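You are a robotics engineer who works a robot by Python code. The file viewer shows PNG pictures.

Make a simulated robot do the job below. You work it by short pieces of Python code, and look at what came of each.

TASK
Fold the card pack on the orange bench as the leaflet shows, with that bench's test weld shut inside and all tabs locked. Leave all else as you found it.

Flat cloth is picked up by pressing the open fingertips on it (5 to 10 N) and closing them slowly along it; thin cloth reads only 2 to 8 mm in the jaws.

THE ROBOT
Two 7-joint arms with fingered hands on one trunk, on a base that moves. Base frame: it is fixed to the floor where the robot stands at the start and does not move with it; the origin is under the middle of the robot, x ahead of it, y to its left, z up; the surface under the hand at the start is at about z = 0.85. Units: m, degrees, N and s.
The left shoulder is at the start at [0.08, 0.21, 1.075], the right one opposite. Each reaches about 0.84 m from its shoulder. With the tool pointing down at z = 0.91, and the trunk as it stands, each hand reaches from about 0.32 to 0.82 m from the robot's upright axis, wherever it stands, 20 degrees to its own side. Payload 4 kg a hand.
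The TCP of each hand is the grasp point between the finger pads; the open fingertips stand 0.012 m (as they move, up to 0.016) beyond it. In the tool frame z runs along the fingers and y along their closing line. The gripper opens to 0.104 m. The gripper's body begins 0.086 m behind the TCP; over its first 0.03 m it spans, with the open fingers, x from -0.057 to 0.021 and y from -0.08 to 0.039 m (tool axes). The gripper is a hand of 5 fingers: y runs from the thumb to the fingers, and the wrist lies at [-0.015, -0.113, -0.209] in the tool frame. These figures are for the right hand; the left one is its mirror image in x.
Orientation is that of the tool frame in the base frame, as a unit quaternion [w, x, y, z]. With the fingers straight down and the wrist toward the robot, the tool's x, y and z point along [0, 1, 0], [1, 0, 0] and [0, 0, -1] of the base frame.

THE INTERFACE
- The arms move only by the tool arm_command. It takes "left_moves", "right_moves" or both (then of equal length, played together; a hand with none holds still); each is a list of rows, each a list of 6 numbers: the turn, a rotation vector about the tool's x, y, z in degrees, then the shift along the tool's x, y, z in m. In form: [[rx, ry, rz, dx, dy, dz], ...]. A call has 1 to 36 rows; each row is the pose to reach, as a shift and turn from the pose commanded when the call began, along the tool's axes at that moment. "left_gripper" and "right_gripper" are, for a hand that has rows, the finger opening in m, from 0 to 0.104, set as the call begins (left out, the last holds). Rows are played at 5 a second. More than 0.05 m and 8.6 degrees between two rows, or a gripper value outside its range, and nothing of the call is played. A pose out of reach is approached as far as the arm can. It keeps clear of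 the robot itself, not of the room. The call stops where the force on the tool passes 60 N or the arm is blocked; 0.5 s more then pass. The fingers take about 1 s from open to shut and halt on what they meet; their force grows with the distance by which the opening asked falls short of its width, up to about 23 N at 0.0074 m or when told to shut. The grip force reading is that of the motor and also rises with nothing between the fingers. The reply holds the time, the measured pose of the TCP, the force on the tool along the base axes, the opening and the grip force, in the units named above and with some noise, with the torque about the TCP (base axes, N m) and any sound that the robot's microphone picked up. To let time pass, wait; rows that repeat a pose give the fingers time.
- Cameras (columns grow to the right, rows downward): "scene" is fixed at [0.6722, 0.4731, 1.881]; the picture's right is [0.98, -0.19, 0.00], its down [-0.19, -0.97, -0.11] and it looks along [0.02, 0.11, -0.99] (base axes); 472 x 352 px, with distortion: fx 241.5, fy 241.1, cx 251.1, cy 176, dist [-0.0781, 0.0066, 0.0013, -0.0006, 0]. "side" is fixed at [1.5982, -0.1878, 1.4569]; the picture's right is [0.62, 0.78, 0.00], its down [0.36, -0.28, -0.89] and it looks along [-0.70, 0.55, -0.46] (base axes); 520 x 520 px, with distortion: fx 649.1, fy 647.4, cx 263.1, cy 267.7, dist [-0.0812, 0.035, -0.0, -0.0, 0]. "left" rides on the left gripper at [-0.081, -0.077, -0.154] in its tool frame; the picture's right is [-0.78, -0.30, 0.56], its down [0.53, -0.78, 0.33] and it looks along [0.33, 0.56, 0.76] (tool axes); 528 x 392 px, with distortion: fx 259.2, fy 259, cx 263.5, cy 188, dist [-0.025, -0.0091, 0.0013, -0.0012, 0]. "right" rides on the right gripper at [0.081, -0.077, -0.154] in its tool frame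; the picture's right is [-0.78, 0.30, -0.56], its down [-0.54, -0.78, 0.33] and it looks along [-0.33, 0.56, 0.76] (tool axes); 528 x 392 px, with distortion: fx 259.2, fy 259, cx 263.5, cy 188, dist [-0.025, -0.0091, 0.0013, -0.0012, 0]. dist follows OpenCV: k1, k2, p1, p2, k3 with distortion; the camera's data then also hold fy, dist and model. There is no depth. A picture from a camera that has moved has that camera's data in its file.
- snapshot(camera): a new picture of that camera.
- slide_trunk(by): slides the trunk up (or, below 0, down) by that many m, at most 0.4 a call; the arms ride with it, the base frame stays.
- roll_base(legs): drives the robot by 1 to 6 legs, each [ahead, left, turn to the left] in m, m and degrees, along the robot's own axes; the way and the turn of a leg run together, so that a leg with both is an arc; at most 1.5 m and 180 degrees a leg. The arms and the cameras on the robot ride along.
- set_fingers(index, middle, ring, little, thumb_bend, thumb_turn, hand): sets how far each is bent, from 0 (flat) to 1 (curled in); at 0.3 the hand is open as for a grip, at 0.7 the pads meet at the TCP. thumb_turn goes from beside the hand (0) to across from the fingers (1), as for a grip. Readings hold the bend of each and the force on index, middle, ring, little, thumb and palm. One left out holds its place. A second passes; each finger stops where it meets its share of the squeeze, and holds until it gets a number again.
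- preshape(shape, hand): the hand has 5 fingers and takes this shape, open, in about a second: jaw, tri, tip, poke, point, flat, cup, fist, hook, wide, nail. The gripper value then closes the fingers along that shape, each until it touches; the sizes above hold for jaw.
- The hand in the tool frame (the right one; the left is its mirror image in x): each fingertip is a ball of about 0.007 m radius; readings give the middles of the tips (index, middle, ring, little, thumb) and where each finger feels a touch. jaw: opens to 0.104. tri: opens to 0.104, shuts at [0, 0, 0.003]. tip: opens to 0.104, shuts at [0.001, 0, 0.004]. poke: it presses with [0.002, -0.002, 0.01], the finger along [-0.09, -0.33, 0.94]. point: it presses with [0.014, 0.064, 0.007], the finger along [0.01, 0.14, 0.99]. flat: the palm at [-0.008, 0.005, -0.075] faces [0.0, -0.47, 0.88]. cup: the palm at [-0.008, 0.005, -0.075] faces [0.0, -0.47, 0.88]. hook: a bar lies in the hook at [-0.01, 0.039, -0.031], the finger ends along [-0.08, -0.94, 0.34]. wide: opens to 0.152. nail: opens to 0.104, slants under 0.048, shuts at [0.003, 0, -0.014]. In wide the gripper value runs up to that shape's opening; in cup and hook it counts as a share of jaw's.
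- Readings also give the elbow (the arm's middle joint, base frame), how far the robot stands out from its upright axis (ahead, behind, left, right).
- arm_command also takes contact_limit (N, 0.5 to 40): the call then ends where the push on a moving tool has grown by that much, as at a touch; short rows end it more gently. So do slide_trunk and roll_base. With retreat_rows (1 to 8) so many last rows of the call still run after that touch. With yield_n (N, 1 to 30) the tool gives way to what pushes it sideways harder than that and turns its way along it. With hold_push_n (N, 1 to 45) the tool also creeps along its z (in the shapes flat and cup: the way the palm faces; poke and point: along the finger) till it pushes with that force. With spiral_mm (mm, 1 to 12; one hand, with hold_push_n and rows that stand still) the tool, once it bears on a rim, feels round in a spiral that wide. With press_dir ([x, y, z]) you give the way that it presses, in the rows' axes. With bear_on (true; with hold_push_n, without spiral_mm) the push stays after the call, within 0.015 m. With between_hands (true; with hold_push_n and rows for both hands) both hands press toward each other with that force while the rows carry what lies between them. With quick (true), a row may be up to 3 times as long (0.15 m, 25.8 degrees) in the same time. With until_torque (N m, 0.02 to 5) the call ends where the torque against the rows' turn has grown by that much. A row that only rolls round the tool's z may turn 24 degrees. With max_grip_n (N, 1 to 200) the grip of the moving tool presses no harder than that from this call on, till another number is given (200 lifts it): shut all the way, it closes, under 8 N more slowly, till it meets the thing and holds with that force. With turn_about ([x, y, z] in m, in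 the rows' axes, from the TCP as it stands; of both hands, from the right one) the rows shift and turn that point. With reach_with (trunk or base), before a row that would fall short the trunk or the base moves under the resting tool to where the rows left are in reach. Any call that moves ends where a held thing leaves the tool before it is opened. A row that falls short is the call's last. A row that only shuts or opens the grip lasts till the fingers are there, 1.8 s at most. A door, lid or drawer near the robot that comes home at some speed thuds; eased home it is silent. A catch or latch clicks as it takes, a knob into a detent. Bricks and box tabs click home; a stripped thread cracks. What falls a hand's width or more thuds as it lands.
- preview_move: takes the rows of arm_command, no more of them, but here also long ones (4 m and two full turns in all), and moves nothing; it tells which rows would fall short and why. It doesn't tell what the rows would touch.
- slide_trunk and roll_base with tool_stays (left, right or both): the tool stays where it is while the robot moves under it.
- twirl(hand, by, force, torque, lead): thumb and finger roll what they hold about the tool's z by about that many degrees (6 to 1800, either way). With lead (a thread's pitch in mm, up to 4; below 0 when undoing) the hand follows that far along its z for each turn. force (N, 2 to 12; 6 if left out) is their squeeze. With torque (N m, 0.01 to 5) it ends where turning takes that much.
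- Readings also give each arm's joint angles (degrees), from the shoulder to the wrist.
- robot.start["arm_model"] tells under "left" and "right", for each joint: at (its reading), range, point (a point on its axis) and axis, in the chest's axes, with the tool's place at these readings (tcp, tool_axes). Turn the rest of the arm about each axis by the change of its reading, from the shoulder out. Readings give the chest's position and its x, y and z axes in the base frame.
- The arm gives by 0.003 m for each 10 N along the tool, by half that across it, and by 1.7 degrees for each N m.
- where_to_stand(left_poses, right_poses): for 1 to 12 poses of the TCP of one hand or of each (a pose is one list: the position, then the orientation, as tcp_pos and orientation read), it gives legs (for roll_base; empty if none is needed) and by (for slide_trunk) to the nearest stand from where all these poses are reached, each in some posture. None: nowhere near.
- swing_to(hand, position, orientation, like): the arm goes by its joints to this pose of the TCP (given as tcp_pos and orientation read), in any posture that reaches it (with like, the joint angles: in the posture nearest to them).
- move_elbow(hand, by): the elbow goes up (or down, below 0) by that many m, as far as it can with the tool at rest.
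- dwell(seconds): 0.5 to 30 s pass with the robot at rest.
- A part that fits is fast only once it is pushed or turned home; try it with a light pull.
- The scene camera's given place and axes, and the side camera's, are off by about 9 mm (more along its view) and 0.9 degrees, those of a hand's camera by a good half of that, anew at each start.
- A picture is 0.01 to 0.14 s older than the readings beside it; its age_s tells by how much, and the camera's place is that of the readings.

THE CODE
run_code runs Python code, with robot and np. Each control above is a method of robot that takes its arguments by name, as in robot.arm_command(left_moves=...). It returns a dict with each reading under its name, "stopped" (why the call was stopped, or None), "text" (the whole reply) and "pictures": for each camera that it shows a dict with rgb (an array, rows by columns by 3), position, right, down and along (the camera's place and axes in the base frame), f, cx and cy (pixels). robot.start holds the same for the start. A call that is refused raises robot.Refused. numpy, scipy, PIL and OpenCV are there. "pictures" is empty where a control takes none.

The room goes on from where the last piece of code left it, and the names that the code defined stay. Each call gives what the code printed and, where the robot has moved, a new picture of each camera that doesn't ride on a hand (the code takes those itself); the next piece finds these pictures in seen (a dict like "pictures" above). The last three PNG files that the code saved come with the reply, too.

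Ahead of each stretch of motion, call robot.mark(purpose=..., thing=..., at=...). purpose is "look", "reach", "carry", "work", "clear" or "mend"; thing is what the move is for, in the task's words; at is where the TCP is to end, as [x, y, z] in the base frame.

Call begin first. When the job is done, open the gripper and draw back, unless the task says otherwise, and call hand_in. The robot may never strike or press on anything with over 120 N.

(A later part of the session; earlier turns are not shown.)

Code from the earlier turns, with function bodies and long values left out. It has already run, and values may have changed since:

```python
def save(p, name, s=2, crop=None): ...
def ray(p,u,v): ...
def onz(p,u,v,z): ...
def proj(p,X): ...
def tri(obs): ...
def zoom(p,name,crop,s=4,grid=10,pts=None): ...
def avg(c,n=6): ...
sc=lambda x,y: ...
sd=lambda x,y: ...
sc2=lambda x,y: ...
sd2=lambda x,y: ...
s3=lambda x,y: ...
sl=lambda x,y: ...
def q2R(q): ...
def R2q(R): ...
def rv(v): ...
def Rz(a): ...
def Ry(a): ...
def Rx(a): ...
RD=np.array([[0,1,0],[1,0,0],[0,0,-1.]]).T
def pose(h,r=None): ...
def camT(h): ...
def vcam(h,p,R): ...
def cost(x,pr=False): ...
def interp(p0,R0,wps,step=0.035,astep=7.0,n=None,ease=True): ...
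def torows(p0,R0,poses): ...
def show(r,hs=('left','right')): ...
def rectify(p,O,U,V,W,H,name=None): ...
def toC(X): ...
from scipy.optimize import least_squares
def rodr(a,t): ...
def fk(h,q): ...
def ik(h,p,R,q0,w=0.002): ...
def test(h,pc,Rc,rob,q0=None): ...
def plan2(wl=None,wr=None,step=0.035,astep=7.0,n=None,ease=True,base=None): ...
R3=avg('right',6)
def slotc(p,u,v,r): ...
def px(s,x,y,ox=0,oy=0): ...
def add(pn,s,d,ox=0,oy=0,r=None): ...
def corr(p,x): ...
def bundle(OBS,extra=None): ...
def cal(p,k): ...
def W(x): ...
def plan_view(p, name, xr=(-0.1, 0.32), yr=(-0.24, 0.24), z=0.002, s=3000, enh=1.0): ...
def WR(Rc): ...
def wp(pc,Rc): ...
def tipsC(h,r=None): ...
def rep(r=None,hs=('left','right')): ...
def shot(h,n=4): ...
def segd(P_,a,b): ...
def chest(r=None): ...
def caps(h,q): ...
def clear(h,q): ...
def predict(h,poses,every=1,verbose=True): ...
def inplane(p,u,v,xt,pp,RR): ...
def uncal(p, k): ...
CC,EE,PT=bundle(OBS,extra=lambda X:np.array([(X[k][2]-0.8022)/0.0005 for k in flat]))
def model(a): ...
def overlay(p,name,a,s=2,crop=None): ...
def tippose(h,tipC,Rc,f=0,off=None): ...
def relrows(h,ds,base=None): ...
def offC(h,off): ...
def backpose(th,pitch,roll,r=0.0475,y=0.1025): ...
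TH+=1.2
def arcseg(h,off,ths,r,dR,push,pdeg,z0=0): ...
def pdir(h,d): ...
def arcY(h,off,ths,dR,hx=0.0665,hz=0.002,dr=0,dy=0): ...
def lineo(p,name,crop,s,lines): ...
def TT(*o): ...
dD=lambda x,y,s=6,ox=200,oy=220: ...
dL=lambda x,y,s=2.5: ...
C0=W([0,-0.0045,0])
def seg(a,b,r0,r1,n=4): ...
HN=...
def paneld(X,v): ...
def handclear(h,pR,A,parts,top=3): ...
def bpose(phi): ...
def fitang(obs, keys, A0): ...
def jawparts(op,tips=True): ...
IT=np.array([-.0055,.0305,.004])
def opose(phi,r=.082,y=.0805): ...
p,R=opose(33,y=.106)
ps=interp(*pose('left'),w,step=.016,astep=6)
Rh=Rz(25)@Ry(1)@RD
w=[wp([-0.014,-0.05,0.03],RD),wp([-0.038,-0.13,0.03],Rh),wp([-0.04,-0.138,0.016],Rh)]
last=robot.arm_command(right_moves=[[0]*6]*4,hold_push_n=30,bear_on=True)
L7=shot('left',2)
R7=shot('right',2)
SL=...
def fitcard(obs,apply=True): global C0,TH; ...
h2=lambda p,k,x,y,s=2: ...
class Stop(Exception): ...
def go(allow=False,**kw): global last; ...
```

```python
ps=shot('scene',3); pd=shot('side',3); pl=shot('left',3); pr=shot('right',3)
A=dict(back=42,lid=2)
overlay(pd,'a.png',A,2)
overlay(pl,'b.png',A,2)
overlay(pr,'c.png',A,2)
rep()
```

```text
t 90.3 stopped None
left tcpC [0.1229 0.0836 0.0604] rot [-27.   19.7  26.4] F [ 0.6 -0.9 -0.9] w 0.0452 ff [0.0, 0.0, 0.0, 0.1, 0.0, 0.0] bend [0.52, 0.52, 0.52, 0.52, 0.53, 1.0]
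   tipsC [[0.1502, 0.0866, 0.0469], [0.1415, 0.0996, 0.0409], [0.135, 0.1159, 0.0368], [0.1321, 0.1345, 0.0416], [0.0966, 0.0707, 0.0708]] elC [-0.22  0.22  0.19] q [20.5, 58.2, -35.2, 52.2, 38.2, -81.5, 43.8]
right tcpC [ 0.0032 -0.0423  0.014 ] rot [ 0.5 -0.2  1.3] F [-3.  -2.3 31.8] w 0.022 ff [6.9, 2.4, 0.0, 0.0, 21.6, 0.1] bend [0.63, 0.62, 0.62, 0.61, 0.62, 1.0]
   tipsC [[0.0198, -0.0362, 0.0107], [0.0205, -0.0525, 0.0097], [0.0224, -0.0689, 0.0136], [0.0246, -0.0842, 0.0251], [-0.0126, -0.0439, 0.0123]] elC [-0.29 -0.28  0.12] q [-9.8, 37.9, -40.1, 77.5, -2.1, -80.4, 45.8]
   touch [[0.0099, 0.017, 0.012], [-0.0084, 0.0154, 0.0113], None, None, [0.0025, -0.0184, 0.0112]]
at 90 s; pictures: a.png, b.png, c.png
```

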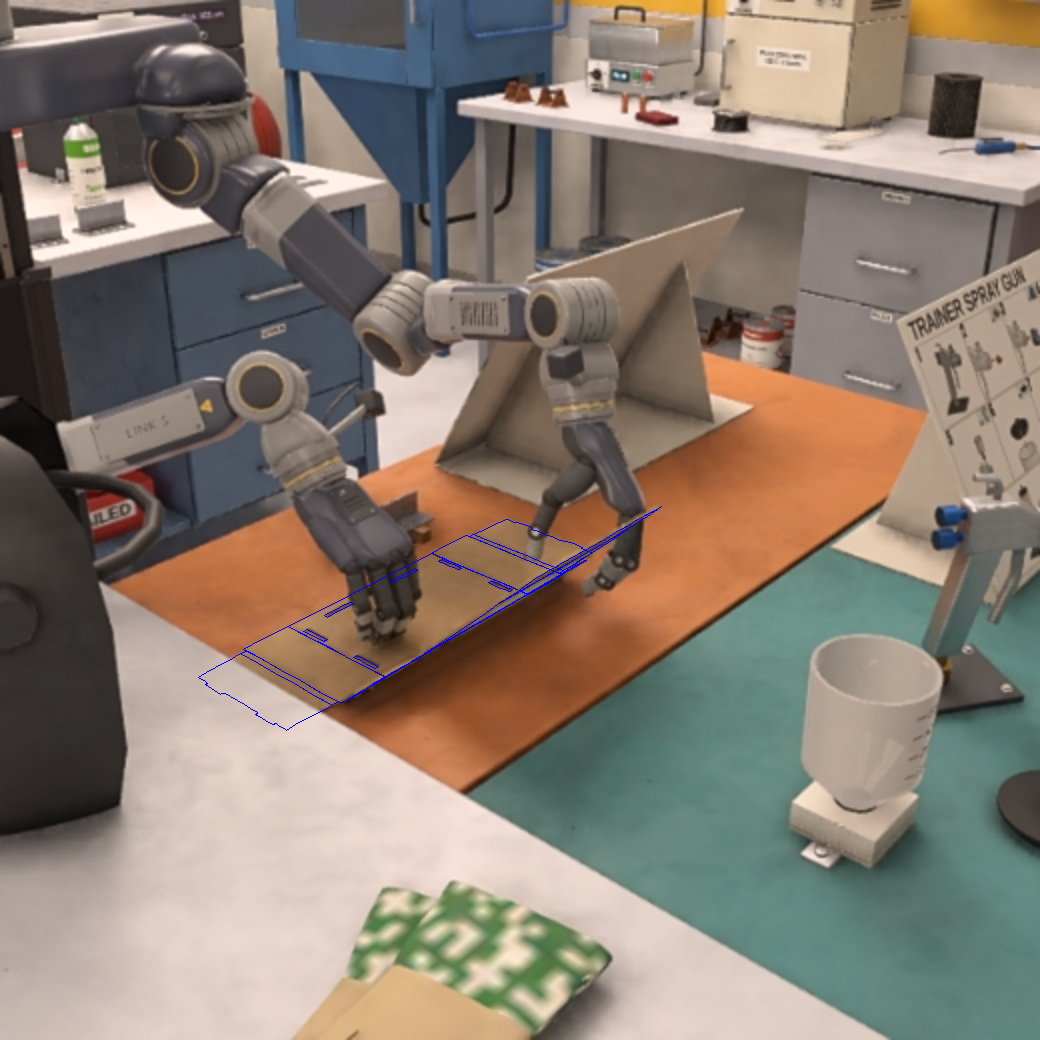

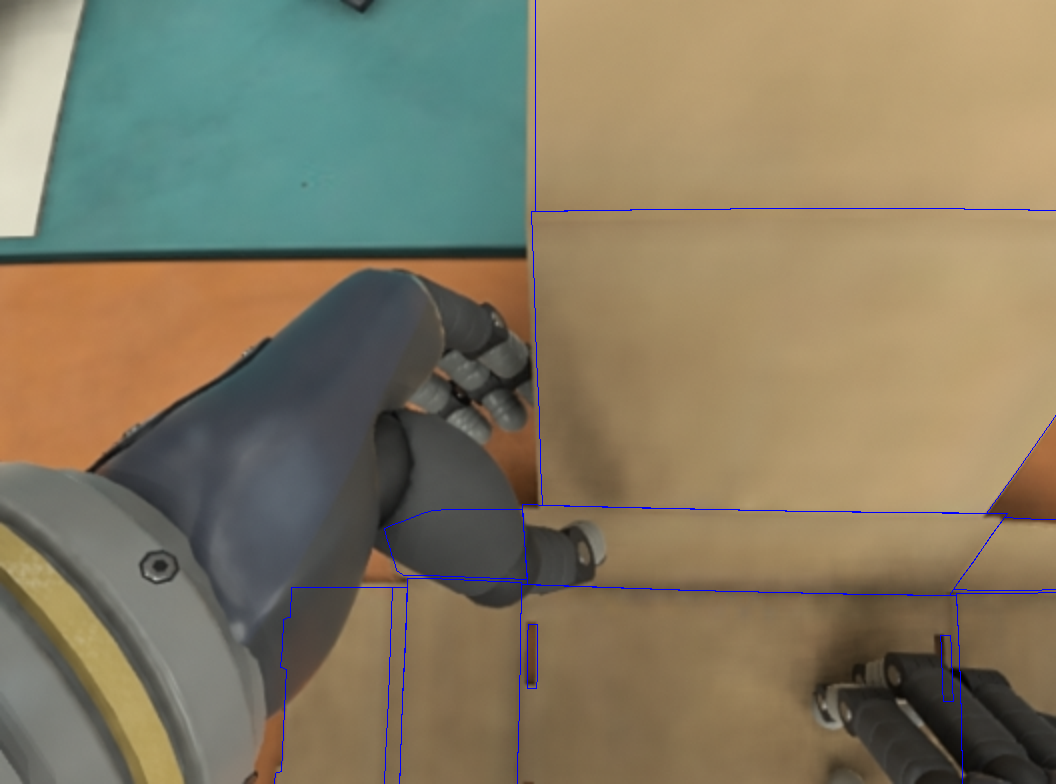

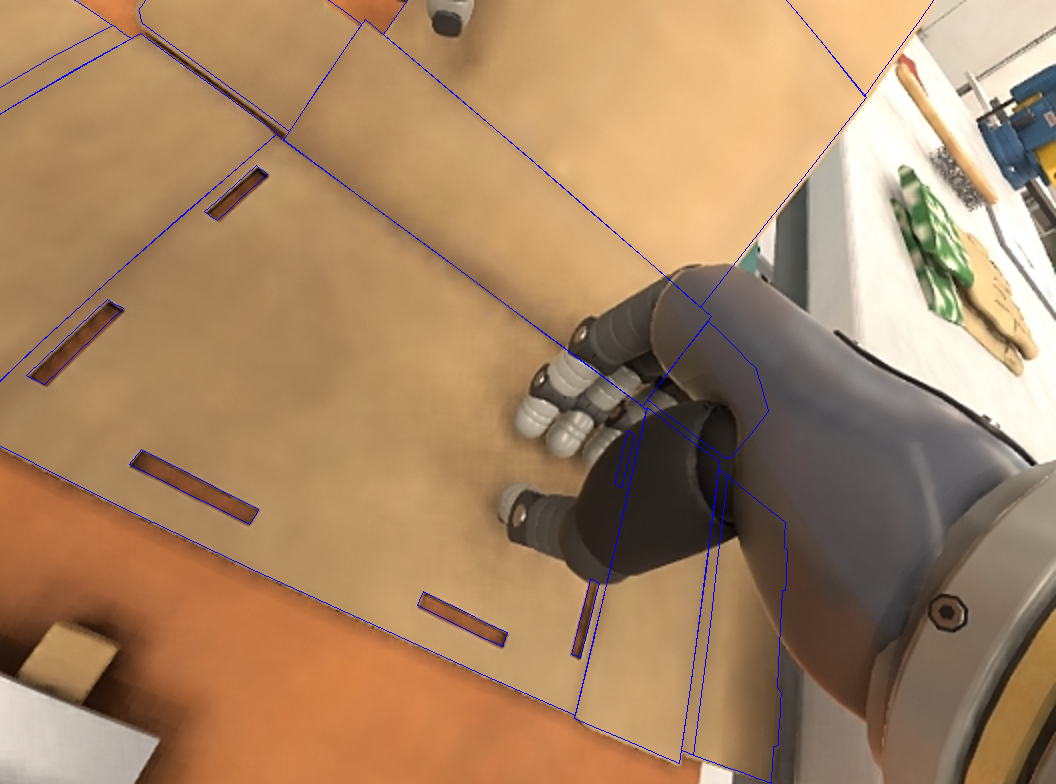

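```python
print(type(HN), np.shape(HN) if not isinstance(HN,dict) else HN.keys())
jp=jawparts(0.022); print(type(jp)); print(jp)
M=model(dict(back=90)); print(type(M)); 
for k,v in M.items(): print(k, np.round(v,4).tolist() if k in('base','back','earL','wL','sL','iL','lid','flap') else np.shape(v))
RH=Rz(25)@Ry(1)@RD
hold=wp([-0.04,-0.138,0.0145],RH)
for phi in (60,90,110,130,140,150):
    print(phi, handclear('right',hold,dict(back=phi,lid=5),jp))
for phi in (34,42,60,90,110,130,140,150,160):
    p,R=opose(phi); print(phi, np.round(toC(p),3), np.round(WR.T@R if not callable(WR) else R,2).tolist())
    print('   ',handclear('left',(p,R),dict(back=phi,lid=0),jawparts(0.046)))
print(predict('left',[opose(a) for a in range(34,161,9)],2))
print(predict('right',[hold]))
```

```text
,  0.0313, -0.0175]), np.float64(0.008))], 'ring_tip': [(array([0.027 , 0.0185, 0.    ]), 0.0075)], 'little_up': [(array([ 0.043 ,  0.033 , -0.0848]), np.float64(0.011)), (array([ 0.043 ,  0.0359, -0.0725]), np.float64(0.010266666666666667)), (array([ 0.043 ,  0.0388, -0.0602]), np.float64(0.009533333333333333)), (array([ 0.043 ,  0.0417, -0.0479]), np.float64(0.0088)), (array([ 0.043 ,  0.0417, -0.0479]), np.float64(0.0088)), (array([ 0.043 ,  0.0365, -0.0383]), np.float64(0.008400000000000001)), (array([ 0.043 ,  0.0313, -0.0287]), np.float64(0.008))], 'little_tip': [(array([ 0.043 ,  0.0185, -0.013 ]), 0.0075)], 'th': [(array([-0.005, -0.025, -0.09 ]), np.float64(0.016)), (array([-0.004 , -0.0289, -0.076 ]), np.float64(0.014666666666666666)), (array([-0.003 , -0.0328, -0.062 ]), np.float64(0.013333333333333334)), (array([-0.002 , -0.0367, -0.048 ]), np.float64(0.012)), (array([-0.002 , -0.0367, -0.048 ]), np.float64(0.011)), (array([-0.001, -0.032, -0.031]), np.float64(0.009999999999999998)), (array([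 0.    , -0.0273, -0.014 ]), np.float64(0.009)), (array([ 0.    , -0.0185,  0.003 ]), 0.008)], 'palm': [(array([-0.01,  0.02, -0.09]), np.float64(0.014)), (array([-0.0093,  0.    , -0.105 ]), np.float64(0.015333333333333332)), (array([-0.0087, -0.02  , -0.12  ]), np.float64(0.016666666666666666)), (array([-0.008, -0.04 , -0.135]), np.float64(0.018))], 'wrist': [(array([ 0.015, -0.06 , -0.14 ]), np.float64(0.038)), (array([ 0.015 , -0.0777, -0.163 ]), np.float64(0.04033333333333333)), (array([ 0.015 , -0.0953, -0.186 ]), np.float64(0.042666666666666665)), (array([ 0.015, -0.113, -0.209]), np.float64(0.045))], 'cam': [(array([-0.081, -0.077, -0.154]), np.float64(0.022)), (array([-0.0555, -0.081 , -0.162 ]), np.float64(0.016)), (array([-0.03 , -0.085, -0.17 ]), np.float64(0.01))]}
<class 'dict'>
base [[-0.0665, -0.098, 0.002], [0.0665, -0.098, 0.002], [0.0665, 0.098, 0.002], [-0.0665, 0.098, 0.002]]
slotL1 (4, 3)
slotL0 (4, 3)
slotFL (4, 3)
slotR1 (4, 3)
slotR0 (4, 3)
slotFR (4, 3)
back [[0.0665, -0.095, 0.002], [0.0665, -0.095, 0.056], [0.0665, 0.095, 0.056], [0.0665, 0.095, 0.002]]
earL [[0.0665, 0.095, 0.006], [0.0665, 0.095, 0.0535], [0.0665, 0.133, 0.0515], [0.0665, 0.156, 0.039], [0.0665, 0.156, 0.009], [0.0665, 0.153, 0.006]]
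earR (6, 3)
lid [[0.0665, -0.087, 0.056], [0.0665, -0.087, 0.1755], [0.0665, 0.087, 0.1755], [0.0665, 0.087, 0.056]]
flap [[0.0665, -0.086, 0.1755], [0.0665, -0.084, 0.2275], [0.0665, -0.06, 0.2275], [0.0665, -0.059, 0.2305], [0.0665, -0.031, 0.2305], [0.0665, -0.03, 0.2275], [0.0665, 0.03, 0.2275], [0.0665, 0.031, 0.2305], [0.0665, 0.059, 0.2305], [0.0665, 0.06, 0.2275], [0.0665, 0.084, 0.2275], [0.0665, 0.086, 0.1755]]
wL [[-0.0675, 0.098, 0.002], [0.0675, 0.098, 0.002], [0.0675, 0.152, 0.002], [-0.0675, 0.152, 0.002]]
sL [[-0.063, 0.152, 0.002], [0.063, 0.152, 0.002], [0.063, 0.159, 0.002], [-0.063, 0.159, 0.002]]
iL [[-0.063, 0.159, 0.002], [0.063, 0.159, 0.002], [0.061, 0.209, 0.002], [0.047, 0.209, 0.002], [0.046, 0.212, 0.002], [0.024, 0.212, 0.002], [0.023, 0.209, 0.002], [-0.023, 0.209, 0.002], [-0.024, 0.212, 0.002], [-0.046, 0.212, 0.002], [-0.047, 0.209, 0.002], [-0.061, 0.209, 0.002]]
wR (4, 3)
sR (4, 3)
iR (12, 3)
60 [(0.001, 'idx_tip', 'wR'), (0.001, 'mid_tip', 'wR'), (0.002, 'th', 'wR')]
90 [(0.001, 'idx_tip', 'wR'), (0.001, 'mid_tip', 'wR'), (0.002, 'th', 'wR')]
110 [(0.001, 'idx_tip', 'wR'), (0.001, 'mid_tip', 'wR'), (0.002, 'th', 'wR')]
130 [(0.001, 'idx_tip', 'wR'), (0.001, 'mid_tip', 'wR'), (0.002, 'th', 'wR')]
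140 [(0.001, 'idx_tip', 'wR'), (0.001, 'mid_tip', 'wR'), (0.002, 'th', 'wR')]
150 [(0.001, 'idx_tip', 'wR'), (0.001, 'mid_tip', 'wR'), (0.002, 'th', 'wR')]
34 [0.107 0.076 0.062] [[-0.64, 0.76, -0.11], [0.68, 0.5, -0.54], [-0.35, -0.42, -0.84]]
    [(-0.007, 'idx_tip', 'lid'), (-0.002, 'idx_up', 'lid'), (-0.001, 'mid_tip', 'lid')]
42 [0.099 0.077 0.07 ] [[-0.6, 0.79, -0.09], [0.71, 0.48, -0.52], [-0.37, -0.38, -0.85]]
    [(-0.007, 'idx_tip', 'lid'), (-0.003, 'idx_up', 'lid'), (-0.001, 'mid_tip', 'lid')]
60 [0.078 0.08  0.082] [[-0.48, 0.88, -0.05], [0.78, 0.4, -0.47], [-0.4, -0.26, -0.88]]
    [(-0.007, 'idx_tip', 'lid'), (-0.003, 'idx_up', 'lid'), (0.0, 'mid_tip', 'lid')]
90 [0.036 0.084 0.089] [[-0.31, 0.95, 0.03], [0.86, 0.3, -0.43], [-0.41, -0.11, -0.9]]
    [(-0.007, 'idx_tip', 'lid'), (0.001, 'mid_tip', 'lid'), (0.002, 'idx_up', 'lid')]
110 [0.008 0.086 0.081] [[-0.21, 0.97, 0.08], [0.89, 0.23, -0.4], [-0.41, -0.01, -0.91]]
    [(-0.007, 'idx_tip', 'lid'), (0.001, 'mid_tip', 'lid'), (0.006, 'idx_up', 'lid')]
130 [-0.016  0.088  0.066] [[-0.14, 0.99, 0.08], [0.9, 0.16, -0.4], [-0.41, 0.01, -0.91]]
    [(-0.007, 'idx_tip', 'lid'), (0.002, 'mid_tip', 'lid'), (0.01, 'idx_up', 'lid')]
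140 [-0.026  0.089  0.055] [[-0.11, 0.99, 0.08], [0.92, 0.13, -0.38], [-0.38, 0.03, -0.92]]
    [(-0.007, 'idx_tip', 'lid'), (0.002, 'mid_tip', 'lid'), (0.011, 'idx_up', 'lid')]
150 [-0.034  0.09   0.044] [[-0.08, 0.99, 0.07], [0.93, 0.1, -0.36], [-0.36, 0.04, -0.93]]
    [(-0.007, 'idx_tip', 'lid'), (0.002, 'mid_tip', 'lid'), (0.01, 'th', 'lid')]
160 [-0.04   0.09   0.031] [[-0.08, 0.99, 0.07], [0.94, 0.1, -0.34], [-0.34, 0.04, -0.94]]
    [(-0.007, 'idx_tip', 'lid'), (0.003, 'mid_tip', 'lid'), (0.006, 'th', 'lid')]
1 [0.098 0.078 0.071] err 0.000 0.0 [ 24.  54. -36.  63.  37. -84.  44.] [(np.float64(0.036), 'fore', 'stand'), (np.float64(0.052), 'elbow', 'stand')]
3 [0.076 0.08  0.083] err 0.000 0.0 [ 29.  48. -38.  75.  37. -83.  39.] [(np.float64(0.037), 'fore', 'stand'), (np.float64(0.061), 'elbow', 'stand')]
5 [0.052 0.083 0.089] err 0.000 0.0 [ 34.  42. -39.  85.  36. -82.  33.] [(np.float64(0.043), 'fore', 'stand'), (np.float64(0.055), 'wrist', 'stand')]
7 [0.026 0.085 0.087] err 0.000 0.0 [ 38.  36. -40.  93.  36. -81.  27.] [(np.float64(0.044), 'wrist', 'stand'), (np.float64(0.05), 'fore', 'stand')]
9 [0.001 0.087 0.078] err 0.000 0.0 [ 43.  29. -41.  99.  36. -79.  20.] [(np.float64(0.041), 'wrist', 'stand'), (np.float64(0.051), 'fore', 'stand')]
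11 [-0.02   0.088  0.063] err 0.000 0.0 [ 47.  24. -42. 102.  36. -79.  12.] [(np.float64(0.039), 'wrist', 'stand'), (np.float64(0.049), 'fore', 'stand')]
13 [-0.035  0.09   0.042] err 0.000 0.0 [ 50.  18. -44. 104.  35. -78.   4.] [(np.float64(0.04), 'wrist', 'stand'), (np.float64(0.051), 'fore', 'stand')]
14 [-0.04   0.09   0.031] err 0.000 0.0 [ 51.  16. -44. 104.  33. -77.   3.] [(np.float64(0.044), 'wrist', 'stand'), (np.float64(0.054), 'fore', 'stand')]
[array([ 21.7212,  55.6518, -35.7023,  57.5147,  37.4257, -83.5196,
        45.8781]), array([ 23.8472,  53.562 , -36.3283,  63.3266,  37.0892, -83.9654,
        44.0193]), array([ 26.2616,  51.0156, -36.9983,  69.3342,  36.8075, -83.8774,
        41.5121]), array([ 28.813 ,  48.1862, -37.6396,  75.1178,  36.6346, -83.429 ,
        38.6287]), array([ 31.5061,  45.0401, -38.2558,  80.5874,  36.5982, -82.5826,
        35.2747]), array([ 33.7102,  42.3482, -38.8829,  85.1792,  36.266 , -82.484 ,
        33.053 ]), array([ 36.035 ,  39.341 , -39.5442,  89.4827,  35.9557, -82.05  ,
        30.3865]), array([ 38.4842,  36.0036, -40.2275,  93.4102,  35.6897, -81.2551,
        27.1815]), array([ 41.0531,  32.3343, -40.9025,  96.8682,  35.5143, -80.0938,
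        23.3374]), array([ 43.3435,  29.1111, -41.4436,  99.341 ,  35.7015, -79.43  ,
        19.5823]), array([ 45.349 ,  26.3169, -41.8886, 100.9848,  36.0775, -79.1617,
        15.9979]), array([ 47.2182,  23.5424, -42.4101, 102.2168,  36.1195, -78.7448,
        12.1587]), array([ 48.7952,  20.9603, -43.1088, 103.1165,  35.4811, -78.2608,
         8.283 ]), array([ 50.1665,  18.4882, -43.7329, 103.5242,  34.7088, -77.526 ,
         4.4729]), array([ 50.9045,  16.0735, -44.371 , 103.8685,  32.5556, -76.6613,
         2.7307])]
0 [-0.04  -0.138  0.014] err 0.000 0.0 [ 12.  24. -39.  96.  14. -78.   3.] [(np.float64(0.041), 'hand', 'white'), (np.float64(0.056), 'fore', 'white')]
[array([ 12.3087,  24.1794, -38.7902,  95.7552,  14.1381, -78.3946,
         3.4054])]
at 90 s; pictures: none, as the robot has not moved
```

```python
robot.mark(purpose='reach',thing='card pack: hold the right flap, finger behind the lid',at=[round(float(v),3) for v in hold[0]])
wr=[wp([0.001,-0.046,0.028],RD), wp([-0.037,-0.132,0.028],RH), wp([-0.04,-0.138,0.0155],RH)]
kw=plan2([opose(34.5)],wr,step=0.025,astep=6)
print(len(kw['right_moves']))
go(**kw); rep()
robot.mark(purpose='work',thing='card pack: hold it down',at=[round(float(v),3) for v in hold[0]])
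go(right_moves=[[0,0,0,0,0,0]]*4,hold_push_n=30,bear_on=True); rep()
pl=shot('left',3); pd=shot('side',3)
overlay(pd,'a.png',A,2); overlay(pl,'b.png',A,2)
```

```text
7
t 93.0 stopped None
left tcpC [0.1063 0.0782 0.0635] rot [-27.   19.7  26.5] F [1.1 0.7 0.6] w 0.0452 ff [0.0, 0.0, 0.1, 0.1, 0.1, 0.1] bend [0.52, 0.52, 0.52, 0.52, 0.53, 1.0]
   tipsC [[0.1337, 0.0813, 0.05], [0.1249, 0.0942, 0.044], [0.1184, 0.1105, 0.0399], [0.1154, 0.1291, 0.0447], [0.0801, 0.0653, 0.0739]] elC [-0.23  0.22  0.18] q [21.7, 55.5, -35.6, 58.6, 37.2, -84.2, 46.2]
right tcpC [-0.043  -0.1349  0.0133] rot [-0.3  0.7 24.9] F [-0.1  5.  27.8] w 0.0229 ff [3.3, 8.9, 0.1, 0.1, 15.2, 0.0] bend [0.66, 0.63, 0.62, 0.61, 0.62, 1.0]
   tipsC [[-0.0333, -0.124, 0.0103], [-0.0219, -0.1375, 0.0099], [-0.0147, -0.1516, 0.0128], [-0.0065, -0.1645, 0.0245], [-0.0573, -0.138, 0.0117]] elC [-0.37 -0.33  0.08] q [13.6, 23.2, -40.1, 97.0, 13.8, -78.1, 3.7]
   touch [[0.0105, 0.0151, 0.0106], [-0.0083, 0.0145, 0.0104], None, None, [0.0069, -0.0186, 0.0109]]
t 94.3 stopped None
left tcpC [0.1063 0.0782 0.0637] rot [-27.   19.7  26.5] F [ 0.4 -0.6  0.3] w 0.0452 ff [0.1, 0.1, 0.1, 0.0, 0.0, 0.1] bend [0.52, 0.52, 0.52, 0.52, 0.53, 1.0]
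   tipsC [[0.1337, 0.0813, 0.0502], [0.1249, 0.0942, 0.0442], [0.1184, 0.1105, 0.0401], [0.1154, 0.1291, 0.0449], [0.0801, 0.0653, 0.0741]] elC [-0.23  0.22  0.18] q [21.7, 55.5, -35.6, 58.5, 37.2, -84.2, 46.2]
right tcpC [-0.0412 -0.1363  0.0145] rot [-0.3  0.4 24.6] F [-0.5  2.8 30.1] w 0.0229 ff [10.2, 7.1, 0.0, 0.0, 12.6, 0.1] bend [0.63, 0.63, 0.62, 0.61, 0.61, 1.0]
   tipsC [[-0.028, -0.1236, 0.012], [-0.0207, -0.1389, 0.0104], [-0.013, -0.1531, 0.0142], [-0.0049, -0.166, 0.0259], [-0.0576, -0.1457, 0.0113]] elC [-0.37 -0.33  0.08] q [13.5, 23.1, -40.1, 97.1, 13.5, -77.9, 3.9]
   touch [[0.0105, 0.0169, 0.0103], [-0.0095, 0.0145, 0.0118], None, None, [0.0018, -0.0219, 0.0119]]
at 94 s; pictures: scene, side, a.png, b.png
```

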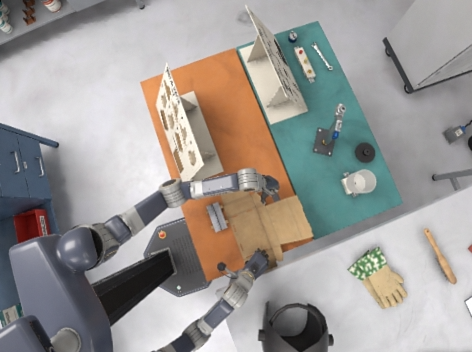

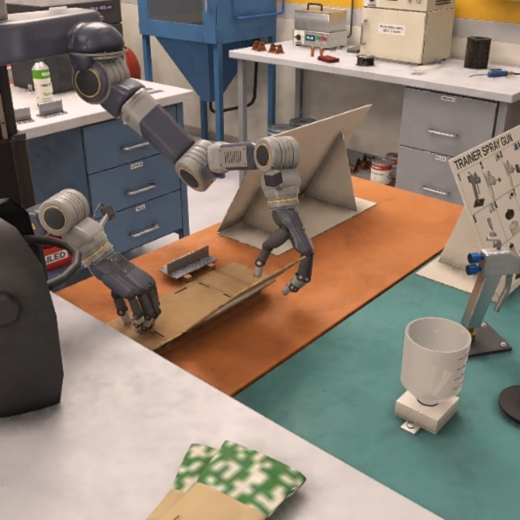

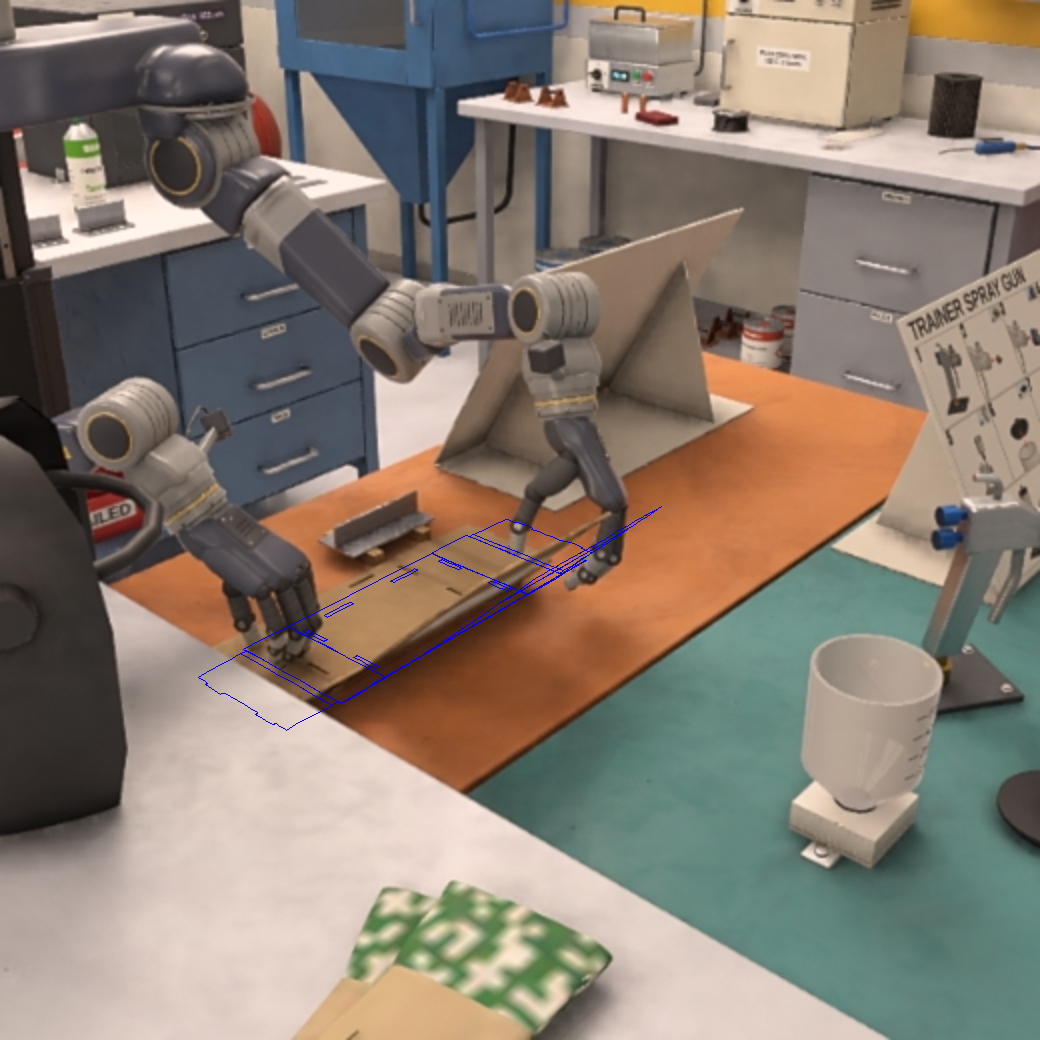

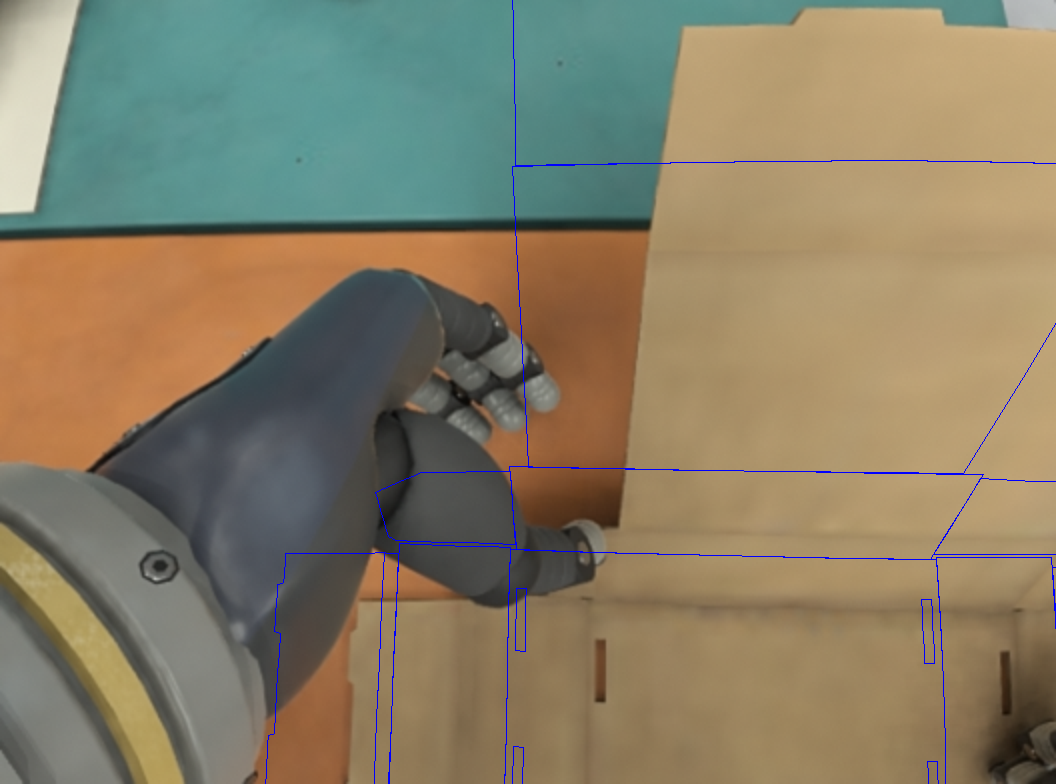

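```python
pr=shot('right',4); pl=shot('left',4); ps=shot('scene',4)
zoom(pl,'a.png',(0,0,528,392),2,grid=20)
zoom(pr,'b.png',(0,0,528,392),2,grid=20)
zoom(ps,'c.png',(190,160,330,300),7,grid=10)
```

```text
at 94 s; pictures: a.png, b.png, c.png
```

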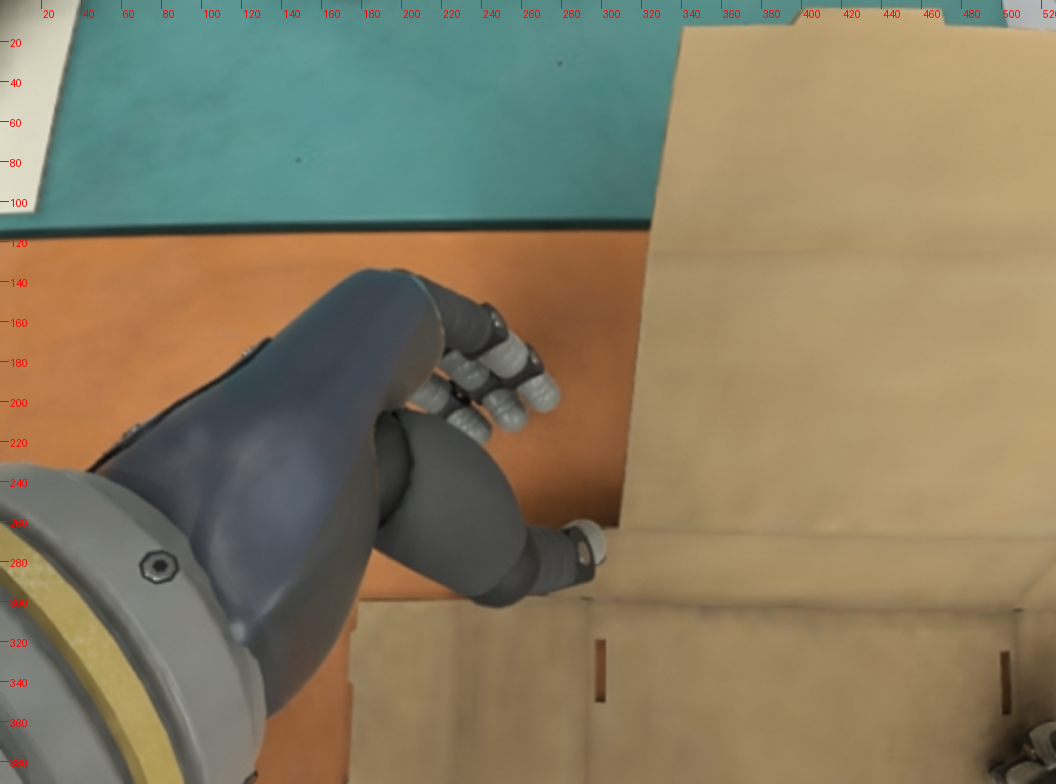

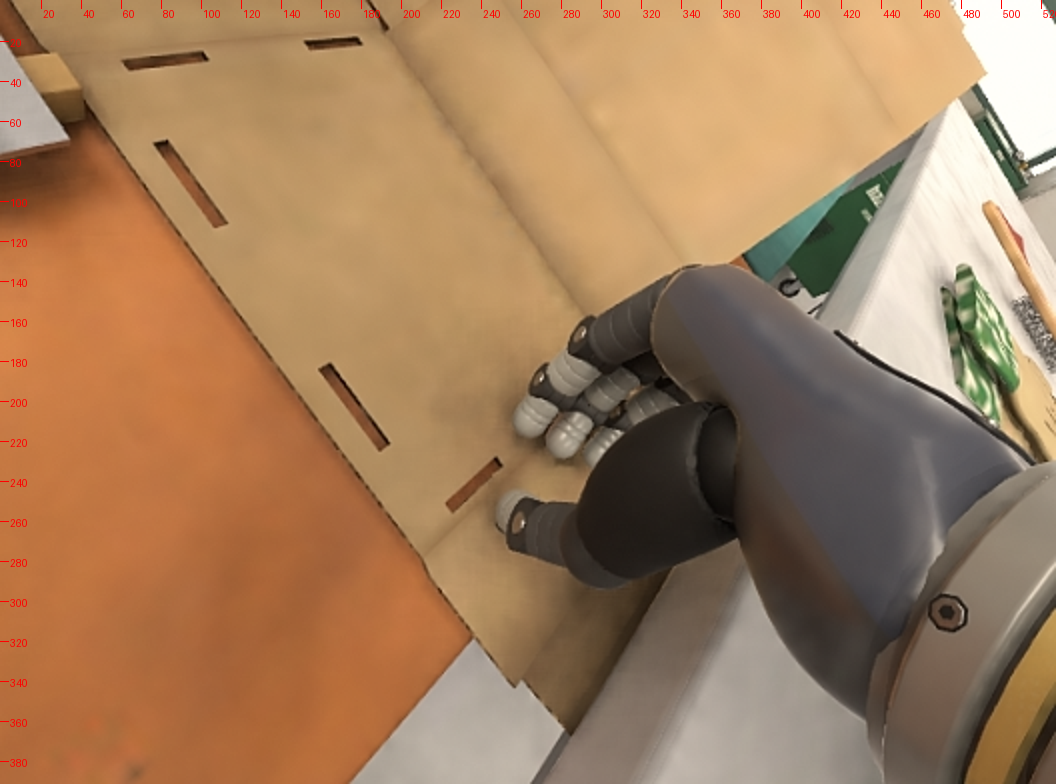

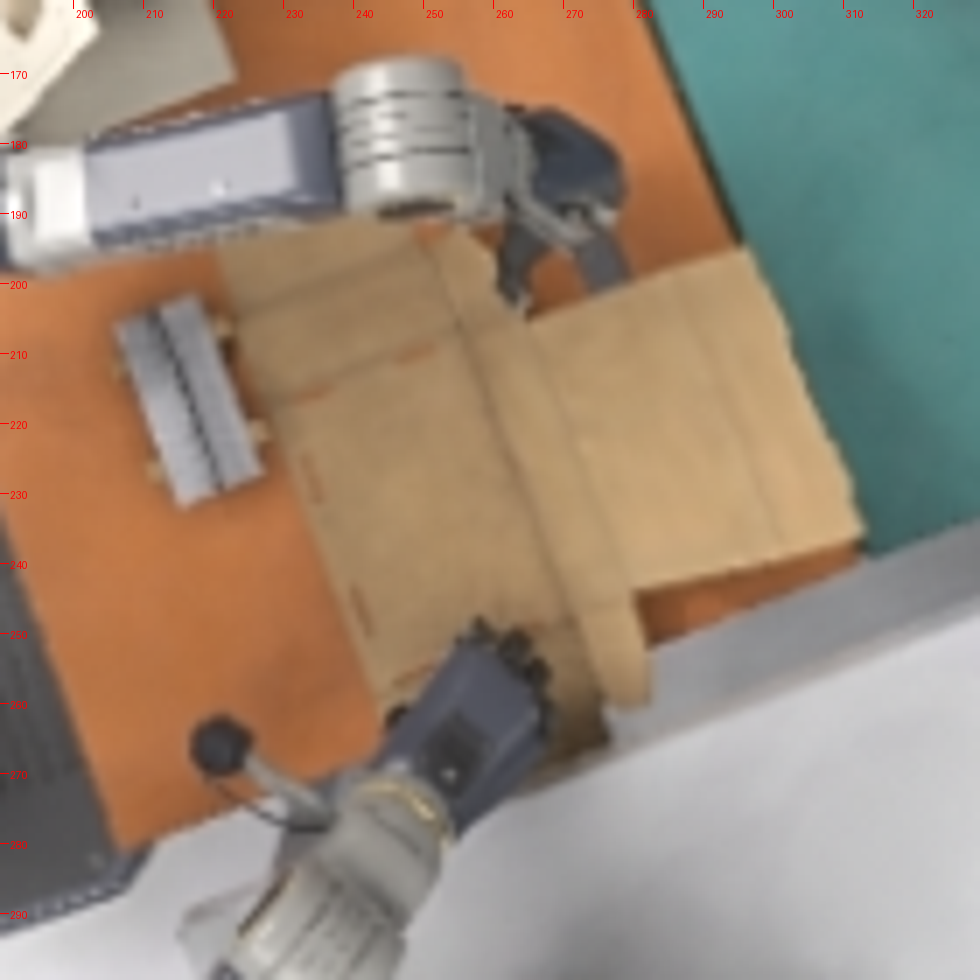

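```python
print(h2(pr,'L1',165,60))
Cold,THold=np.array(C0).copy(),TH
for a,b in (('1','2'),('2','1')):
    obs=[h2(pr,'L'+a,165,60),h2(pr,'L'+b,333,43),h2(pr,'FL',190,184),h2(pr,'FR',354,407),h2(pr,'R'+a,474,485),h2(pl,'L'+b,601,670),h2(pl,'R'+b,1005,682)]
    print(a,b); fitcard(obs,apply=False)
for k,v in PT.items():
    print(k,np.round(toC(v),4))
```

```text
({'position': array([0.5345, 0.2833, 0.9712]), 'right': array([ 0.6998, -0.4522,  0.553 ]), 'down': array([-0.3201, -0.8906, -0.3231]), 'along': array([ 0.6386,  0.0491, -0.7679]), 'f': 259.2, 'cx': 263.5, 'cy': 188.0, 'fy': 259.0, 'dist': array([-0.025 , -0.0091,  0.0013, -0.0012,  0.    ]), 'model': 'radial', 'age_s': 0.038, 'rgb': array([[[120,  72,  42],
        [114,  68,  39],
        [114,  71,  43],
        ...,
        [ 96, 110,  96],
        [ 96, 110,  96],
        [100, 113,  98]],

       [[122,  73,  43],
        [117,  70,  41],
        [113,  69,  41],
        ...,
        [ 96, 110,  96],
        [ 95, 109,  95],
        [ 98, 112,  98]],

       [[123,  74,  43],
        [119,  72,  42],
        [113,  68,  40],
        ...,
        [ 96, 110,  96],
        [ 96, 110,  96],
        [ 96, 110,  97]],

       ...,

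       [[177, 106,  60],
        [177, 106,  60],
        [178, 106,  60],
        ...,
        [102,  82,  65],
        [104,  82,  66],
        [103,  82,  66]],

       [[178, 106,  60],
        [178, 106,  60],
        [178, 106,  60],
        ...,
        [103,  82,  66],
        [104,  82,  66],
        [104,  82,  66]],

       [[177, 105,  60],
        [177, 105,  59],
        [178, 106,  60],
        ...,
        [102,  81,  66],
        [102,  81,  66],
        [103,  82,  66]]], shape=(392, 528, 3), dtype=uint8)}, 'L1', 82.0, 29.5)
1 2
card moved [-0.0226 -0.0377 -0.0144] res [ 0.5 -0.3 -0.3 -0.7 -0.1 -0.3 -0.1 -1.1  0.3 -2.   0.5  2.1  3.7  0.6]
2 1
card moved [-0.0058 -0.0366 -3.1029] res [104.1 -10.2 -55.9   1.7  24.1 -12.1  13.  -16.4  58.9 -55.3  -2.9  57.9
   1.1  66.7]
flapLf [0.1121 0.1989 0.0016]
flapLn [-0.0086  0.2013  0.0019]
jL [0.1688 0.0757 0.0018]
jR [ 0.1635 -0.0995  0.0021]
lidL [0.3394 0.0665 0.0019]
lidR [ 0.3341 -0.1007  0.0019]
slotF1 [-0.0072  0.0385  0.002 ]
slotF2 [-0.0097 -0.0512  0.0021]
slotL1 [0.0131 0.085  0.0019]
slotL2 [0.0835 0.0827 0.0019]
slotR1 [ 0.0082 -0.0993  0.0017]
slotR2 [ 0.0781 -0.1009  0.0017]
standbase [-0.032   0.2616  0.0014]
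stepL [-0.0166  0.1447  0.0003]
stepR [-0.0263 -0.159   0.0011]
webL [-0.1301  0.1405  0.0405]
webR [-0.1325  0.0225  0.0404]
weld_far_L [-0.1032  0.1408  0.0157]
weld_far_R [-0.1047  0.0213  0.0153]
weld_near_L [-0.1582  0.1414  0.0156]
weld_near_R [-0.1595  0.0222  0.0151]
at 94 s; pictures: none, as the robot has not moved
```

```python
obs=[h2(pr,'L1',165,60),h2(pr,'L2',333,43),h2(pr,'FL',190,184),h2(pr,'FR',354,407),h2(pr,'R1',474,485),h2(pl,'L2',601,670),h2(pl,'R2',1005,682)]
_=fitcard(obs); print(C0,TH)
def cmd(h):
    p,R=pose(h); d=last[h] if h in last else None
    F=forceW(h); Ft=R.T@F
    if np.linalg.norm(F)<3: return p,R
    return p-R@(Ft*np.array([.00015,.00015,.0003])),R
print([k for k in last.keys()])
print(type(WR), WR if not callable(WR) else 'fn')
```

```text
card moved [-0.0226 -0.0377 -0.0144] res [ 0.5 -0.3 -0.3 -0.7 -0.1 -0.3 -0.1 -1.1  0.3 -2.   0.5  2.1  3.7  0.6]
C0 [0.6463 0.3647 0.8003] TH 11.22302999494683
[0.6463 0.3647 0.8003] 11.22302999494683
['stopped', 'text', 'time', 'left_tcp_pos', 'left_orientation', 'left_ft_force', 'left_mean force', 'left_torque', 'left_grip_width', 'left_grasp_force', 'left_shape', 'left_bend', 'left_finger forces', 'left_fingertips', 'left_joint angles', 'left_elbow', 'right_tcp_pos', 'right_orientation', 'right_ft_force', 'right_mean force', 'right_still pressing with', 'right_torque', 'right_grip_width', 'right_grasp_force', 'right_shape', 'right_bend', 'right_finger forces', 'right_fingertips', 'right_touch', 'right_joint angles', 'right_elbow', "right joints allow a turn about the tool's z of", 'trunk travel left (down, up)', 'robot x, y, heading', 'stands out', 'chest position', 'chest axes', 'pictures']
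<class 'function'> fn
at 94 s; pictures: none, as the robot has not moved
```

```python
def forceW(h):
    f=last.get(h+'_mean force'); 
    return np.array(f if f is not None else last[h+'_ft_force'],float)
def plan3(wl=None,wr=None,step=0.03,astep=7.0,n=None,ease=True,comp=True):
    W_={'left':wl,'right':wr}; S={h:(cmd(h) if comp else pose(h)) for h in W_ if W_[h]}
    N=n or max(len(interp(*S[h],W_[h],step,astep,None,ease)) for h in S)
    return {h+'_moves':torows(*S[h],interp(*S[h],W_[h],step,astep,N,ease)) for h in S}
def dW(d): return W(d)-W([0,0,0])
def shift(pR,d): return (pR[0]+dW(d),pR[1])
print(last['right_still pressing with'], np.round(toC(cmd('right')[0]),4))
D=np.array([0.032,0.048,0])
pe=shift(cmd('right'),D+[0,0,0.004])
robot.mark(purpose='mend',thing='card pack: slide it back clear of the blocks and the white table',at=[round(float(v),3) for v in pe[0]])
pc=cmd('right')
kw=plan3([shift(opose(30),D)],[shift(pc,[0.003,0.004,0.004]),pe],step=0.012,astep=5)
print(len(kw['right_moves']))
go(**kw); rep()
pr=shot('right',4); pl=shot('left',4)
zoom(pl,'a.png',(0,0,528,392),2,grid=20)
zoom(pr,'b.png',(0,0,528,392),2,grid=20)
```

```text
30 [-0.0185 -0.0992  0.0056]
6
t 96.7 stopped None
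left tcpC [0.1433 0.124  0.0571] rot [-26.8  19.7  26.3] F [-0.6 -0.1  0.4] w 0.0452 ff [0.1, 0.1, 0.1, 0.1, 0.1, 0.1] bend [0.52, 0.52, 0.52, 0.52, 0.53, 1.0]
   tipsC [[0.1706, 0.127, 0.0436], [0.1619, 0.14, 0.0377], [0.1555, 0.1563, 0.0336], [0.1526, 0.1749, 0.0385], [0.1169, 0.1111, 0.0675]] elC [-0.2   0.26  0.19] q [21.0, 57.3, -34.9, 53.2, 37.7, -81.7, 43.6]
right tcpC [ 0.0147 -0.0556  0.0146] rot [-0.2  0.  24.5] F [-2.7 -6.9 25.2] w 0.0229 ff [19.3, 4.7, 0.0, 0.0, 0.1, 0.0] bend [0.62, 0.61, 0.62, 0.61, 0.61, 1.0]
   tipsC [[0.0273, -0.0429, 0.011], [0.0368, -0.0571, 0.0112], [0.0428, -0.0725, 0.0144], [0.0508, -0.0855, 0.0261], [-0.0023, -0.0637, 0.0114]] elC [-0.3  -0.28  0.1 ] q [4.9, 31.3, -39.8, 86.9, 13.5, -74.5, 11.1]
   touch [[0.0095, 0.0175, 0.0116], [-0.0078, 0.0169, 0.0118], None, None, None]
at 97 s; pictures: scene, side, a.png, b.png
```

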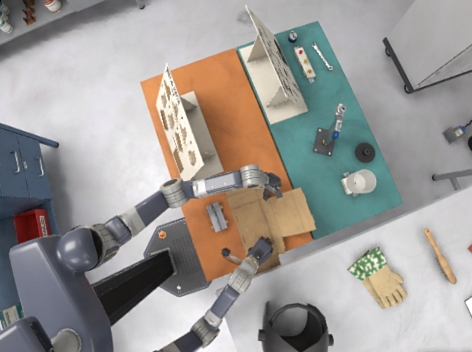

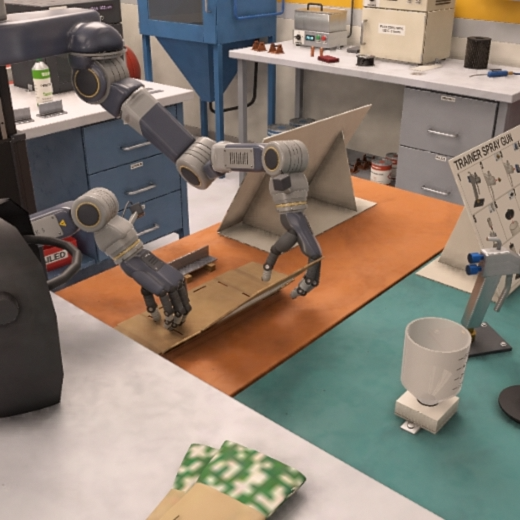

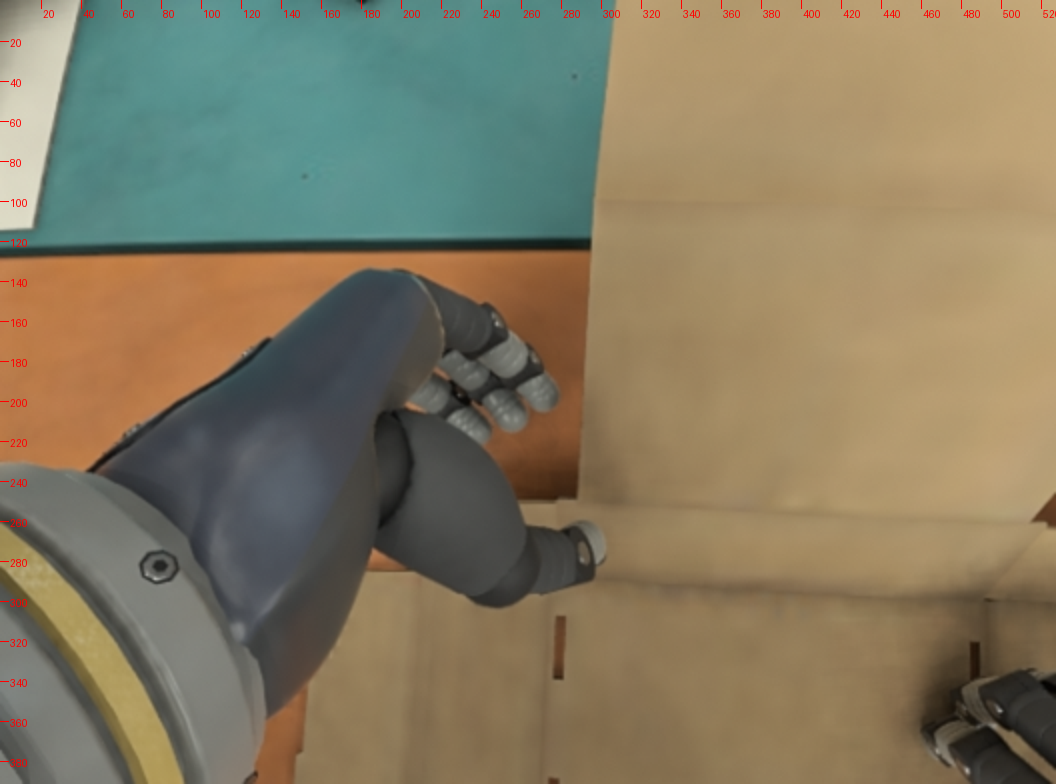

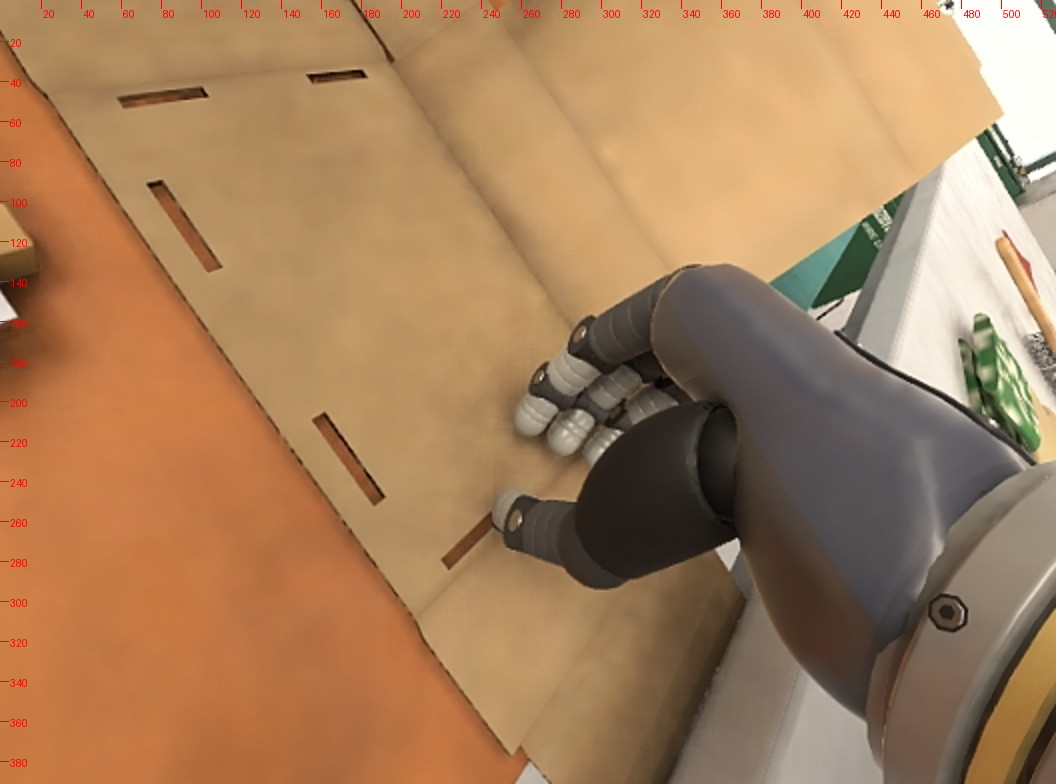

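```python
obs=[h2(pr,'L1',163,97),h2(pr,'L2',337,76),h2(pr,'FL',185,226),h2(pr,'FR',349,459),h2(pl,'L2',560,648)]
_=fitcard(obs); print(C0,TH); rep()
A=dict(back=42,lid=2)
overlay(pl,'a.png',A,2); overlay(pr,'b.png',A,2)
pd=shot('side',3); overlay(pd,'c.png',A,4,(80,200,350,400))
for k in ('webL','webR','weld_far_L','weld_far_R'): print(k,np.round(toC(PT[k]),4))
```

```text
card moved [ 0.0232  0.0278 -1.5739] res [-0.1 -0.1 -0.6 -0.4 -0.6  0.4  0.2 -0.5  1.4 -0.8]
C0 [0.6637 0.3965 0.8003] TH 9.649167915451855
[0.6637 0.3965 0.8003] 9.649167915451855
t 96.7 stopped None
left tcpC [0.1174 0.0995 0.0571] rot [-27.1  19.4  27.9] F [-0.6 -0.1  0.4] w 0.0452 ff [0.1, 0.1, 0.1, 0.1, 0.1, 0.1] bend [0.52, 0.52, 0.52, 0.52, 0.53, 1.0]
   tipsC [[0.1446, 0.1033, 0.0436], [0.1356, 0.116, 0.0377], [0.1287, 0.1321, 0.0336], [0.1253, 0.1506, 0.0385], [0.0914, 0.0859, 0.0675]] elC [-0.23  0.22  0.19] q [21.0, 57.3, -34.9, 53.2, 37.7, -81.7, 43.6]
right tcpC [-0.0063 -0.0836  0.0146] rot [-0.2  0.  26.1] F [-2.5 -7.  25.2] w 0.0229 ff [19.3, 4.7, 0.0, 0.0, 0.1, 0.0] bend [0.62, 0.61, 0.62, 0.61, 0.61, 1.0]
   tipsC [[0.006, -0.0706, 0.011], [0.016, -0.0844, 0.0112], [0.0223, -0.0997, 0.0144], [0.0307, -0.1124, 0.0261], [-0.023, -0.0921, 0.0114]] elC [-0.32 -0.32  0.1 ] q [4.9, 31.3, -39.8, 86.9, 13.5, -74.5, 11.1]
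   touch [[0.0095, 0.0175, 0.0116], [-0.0078, 0.0169, 0.0118], None, None, None]
webL [-0.1348  0.1468  0.0405]
webR [-0.134   0.0288  0.0404]
weld_far_L [-0.1079  0.1478  0.0157]
weld_far_R [-0.1061  0.0284  0.0153]
at 97 s; pictures: a.png, b.png, c.png
```

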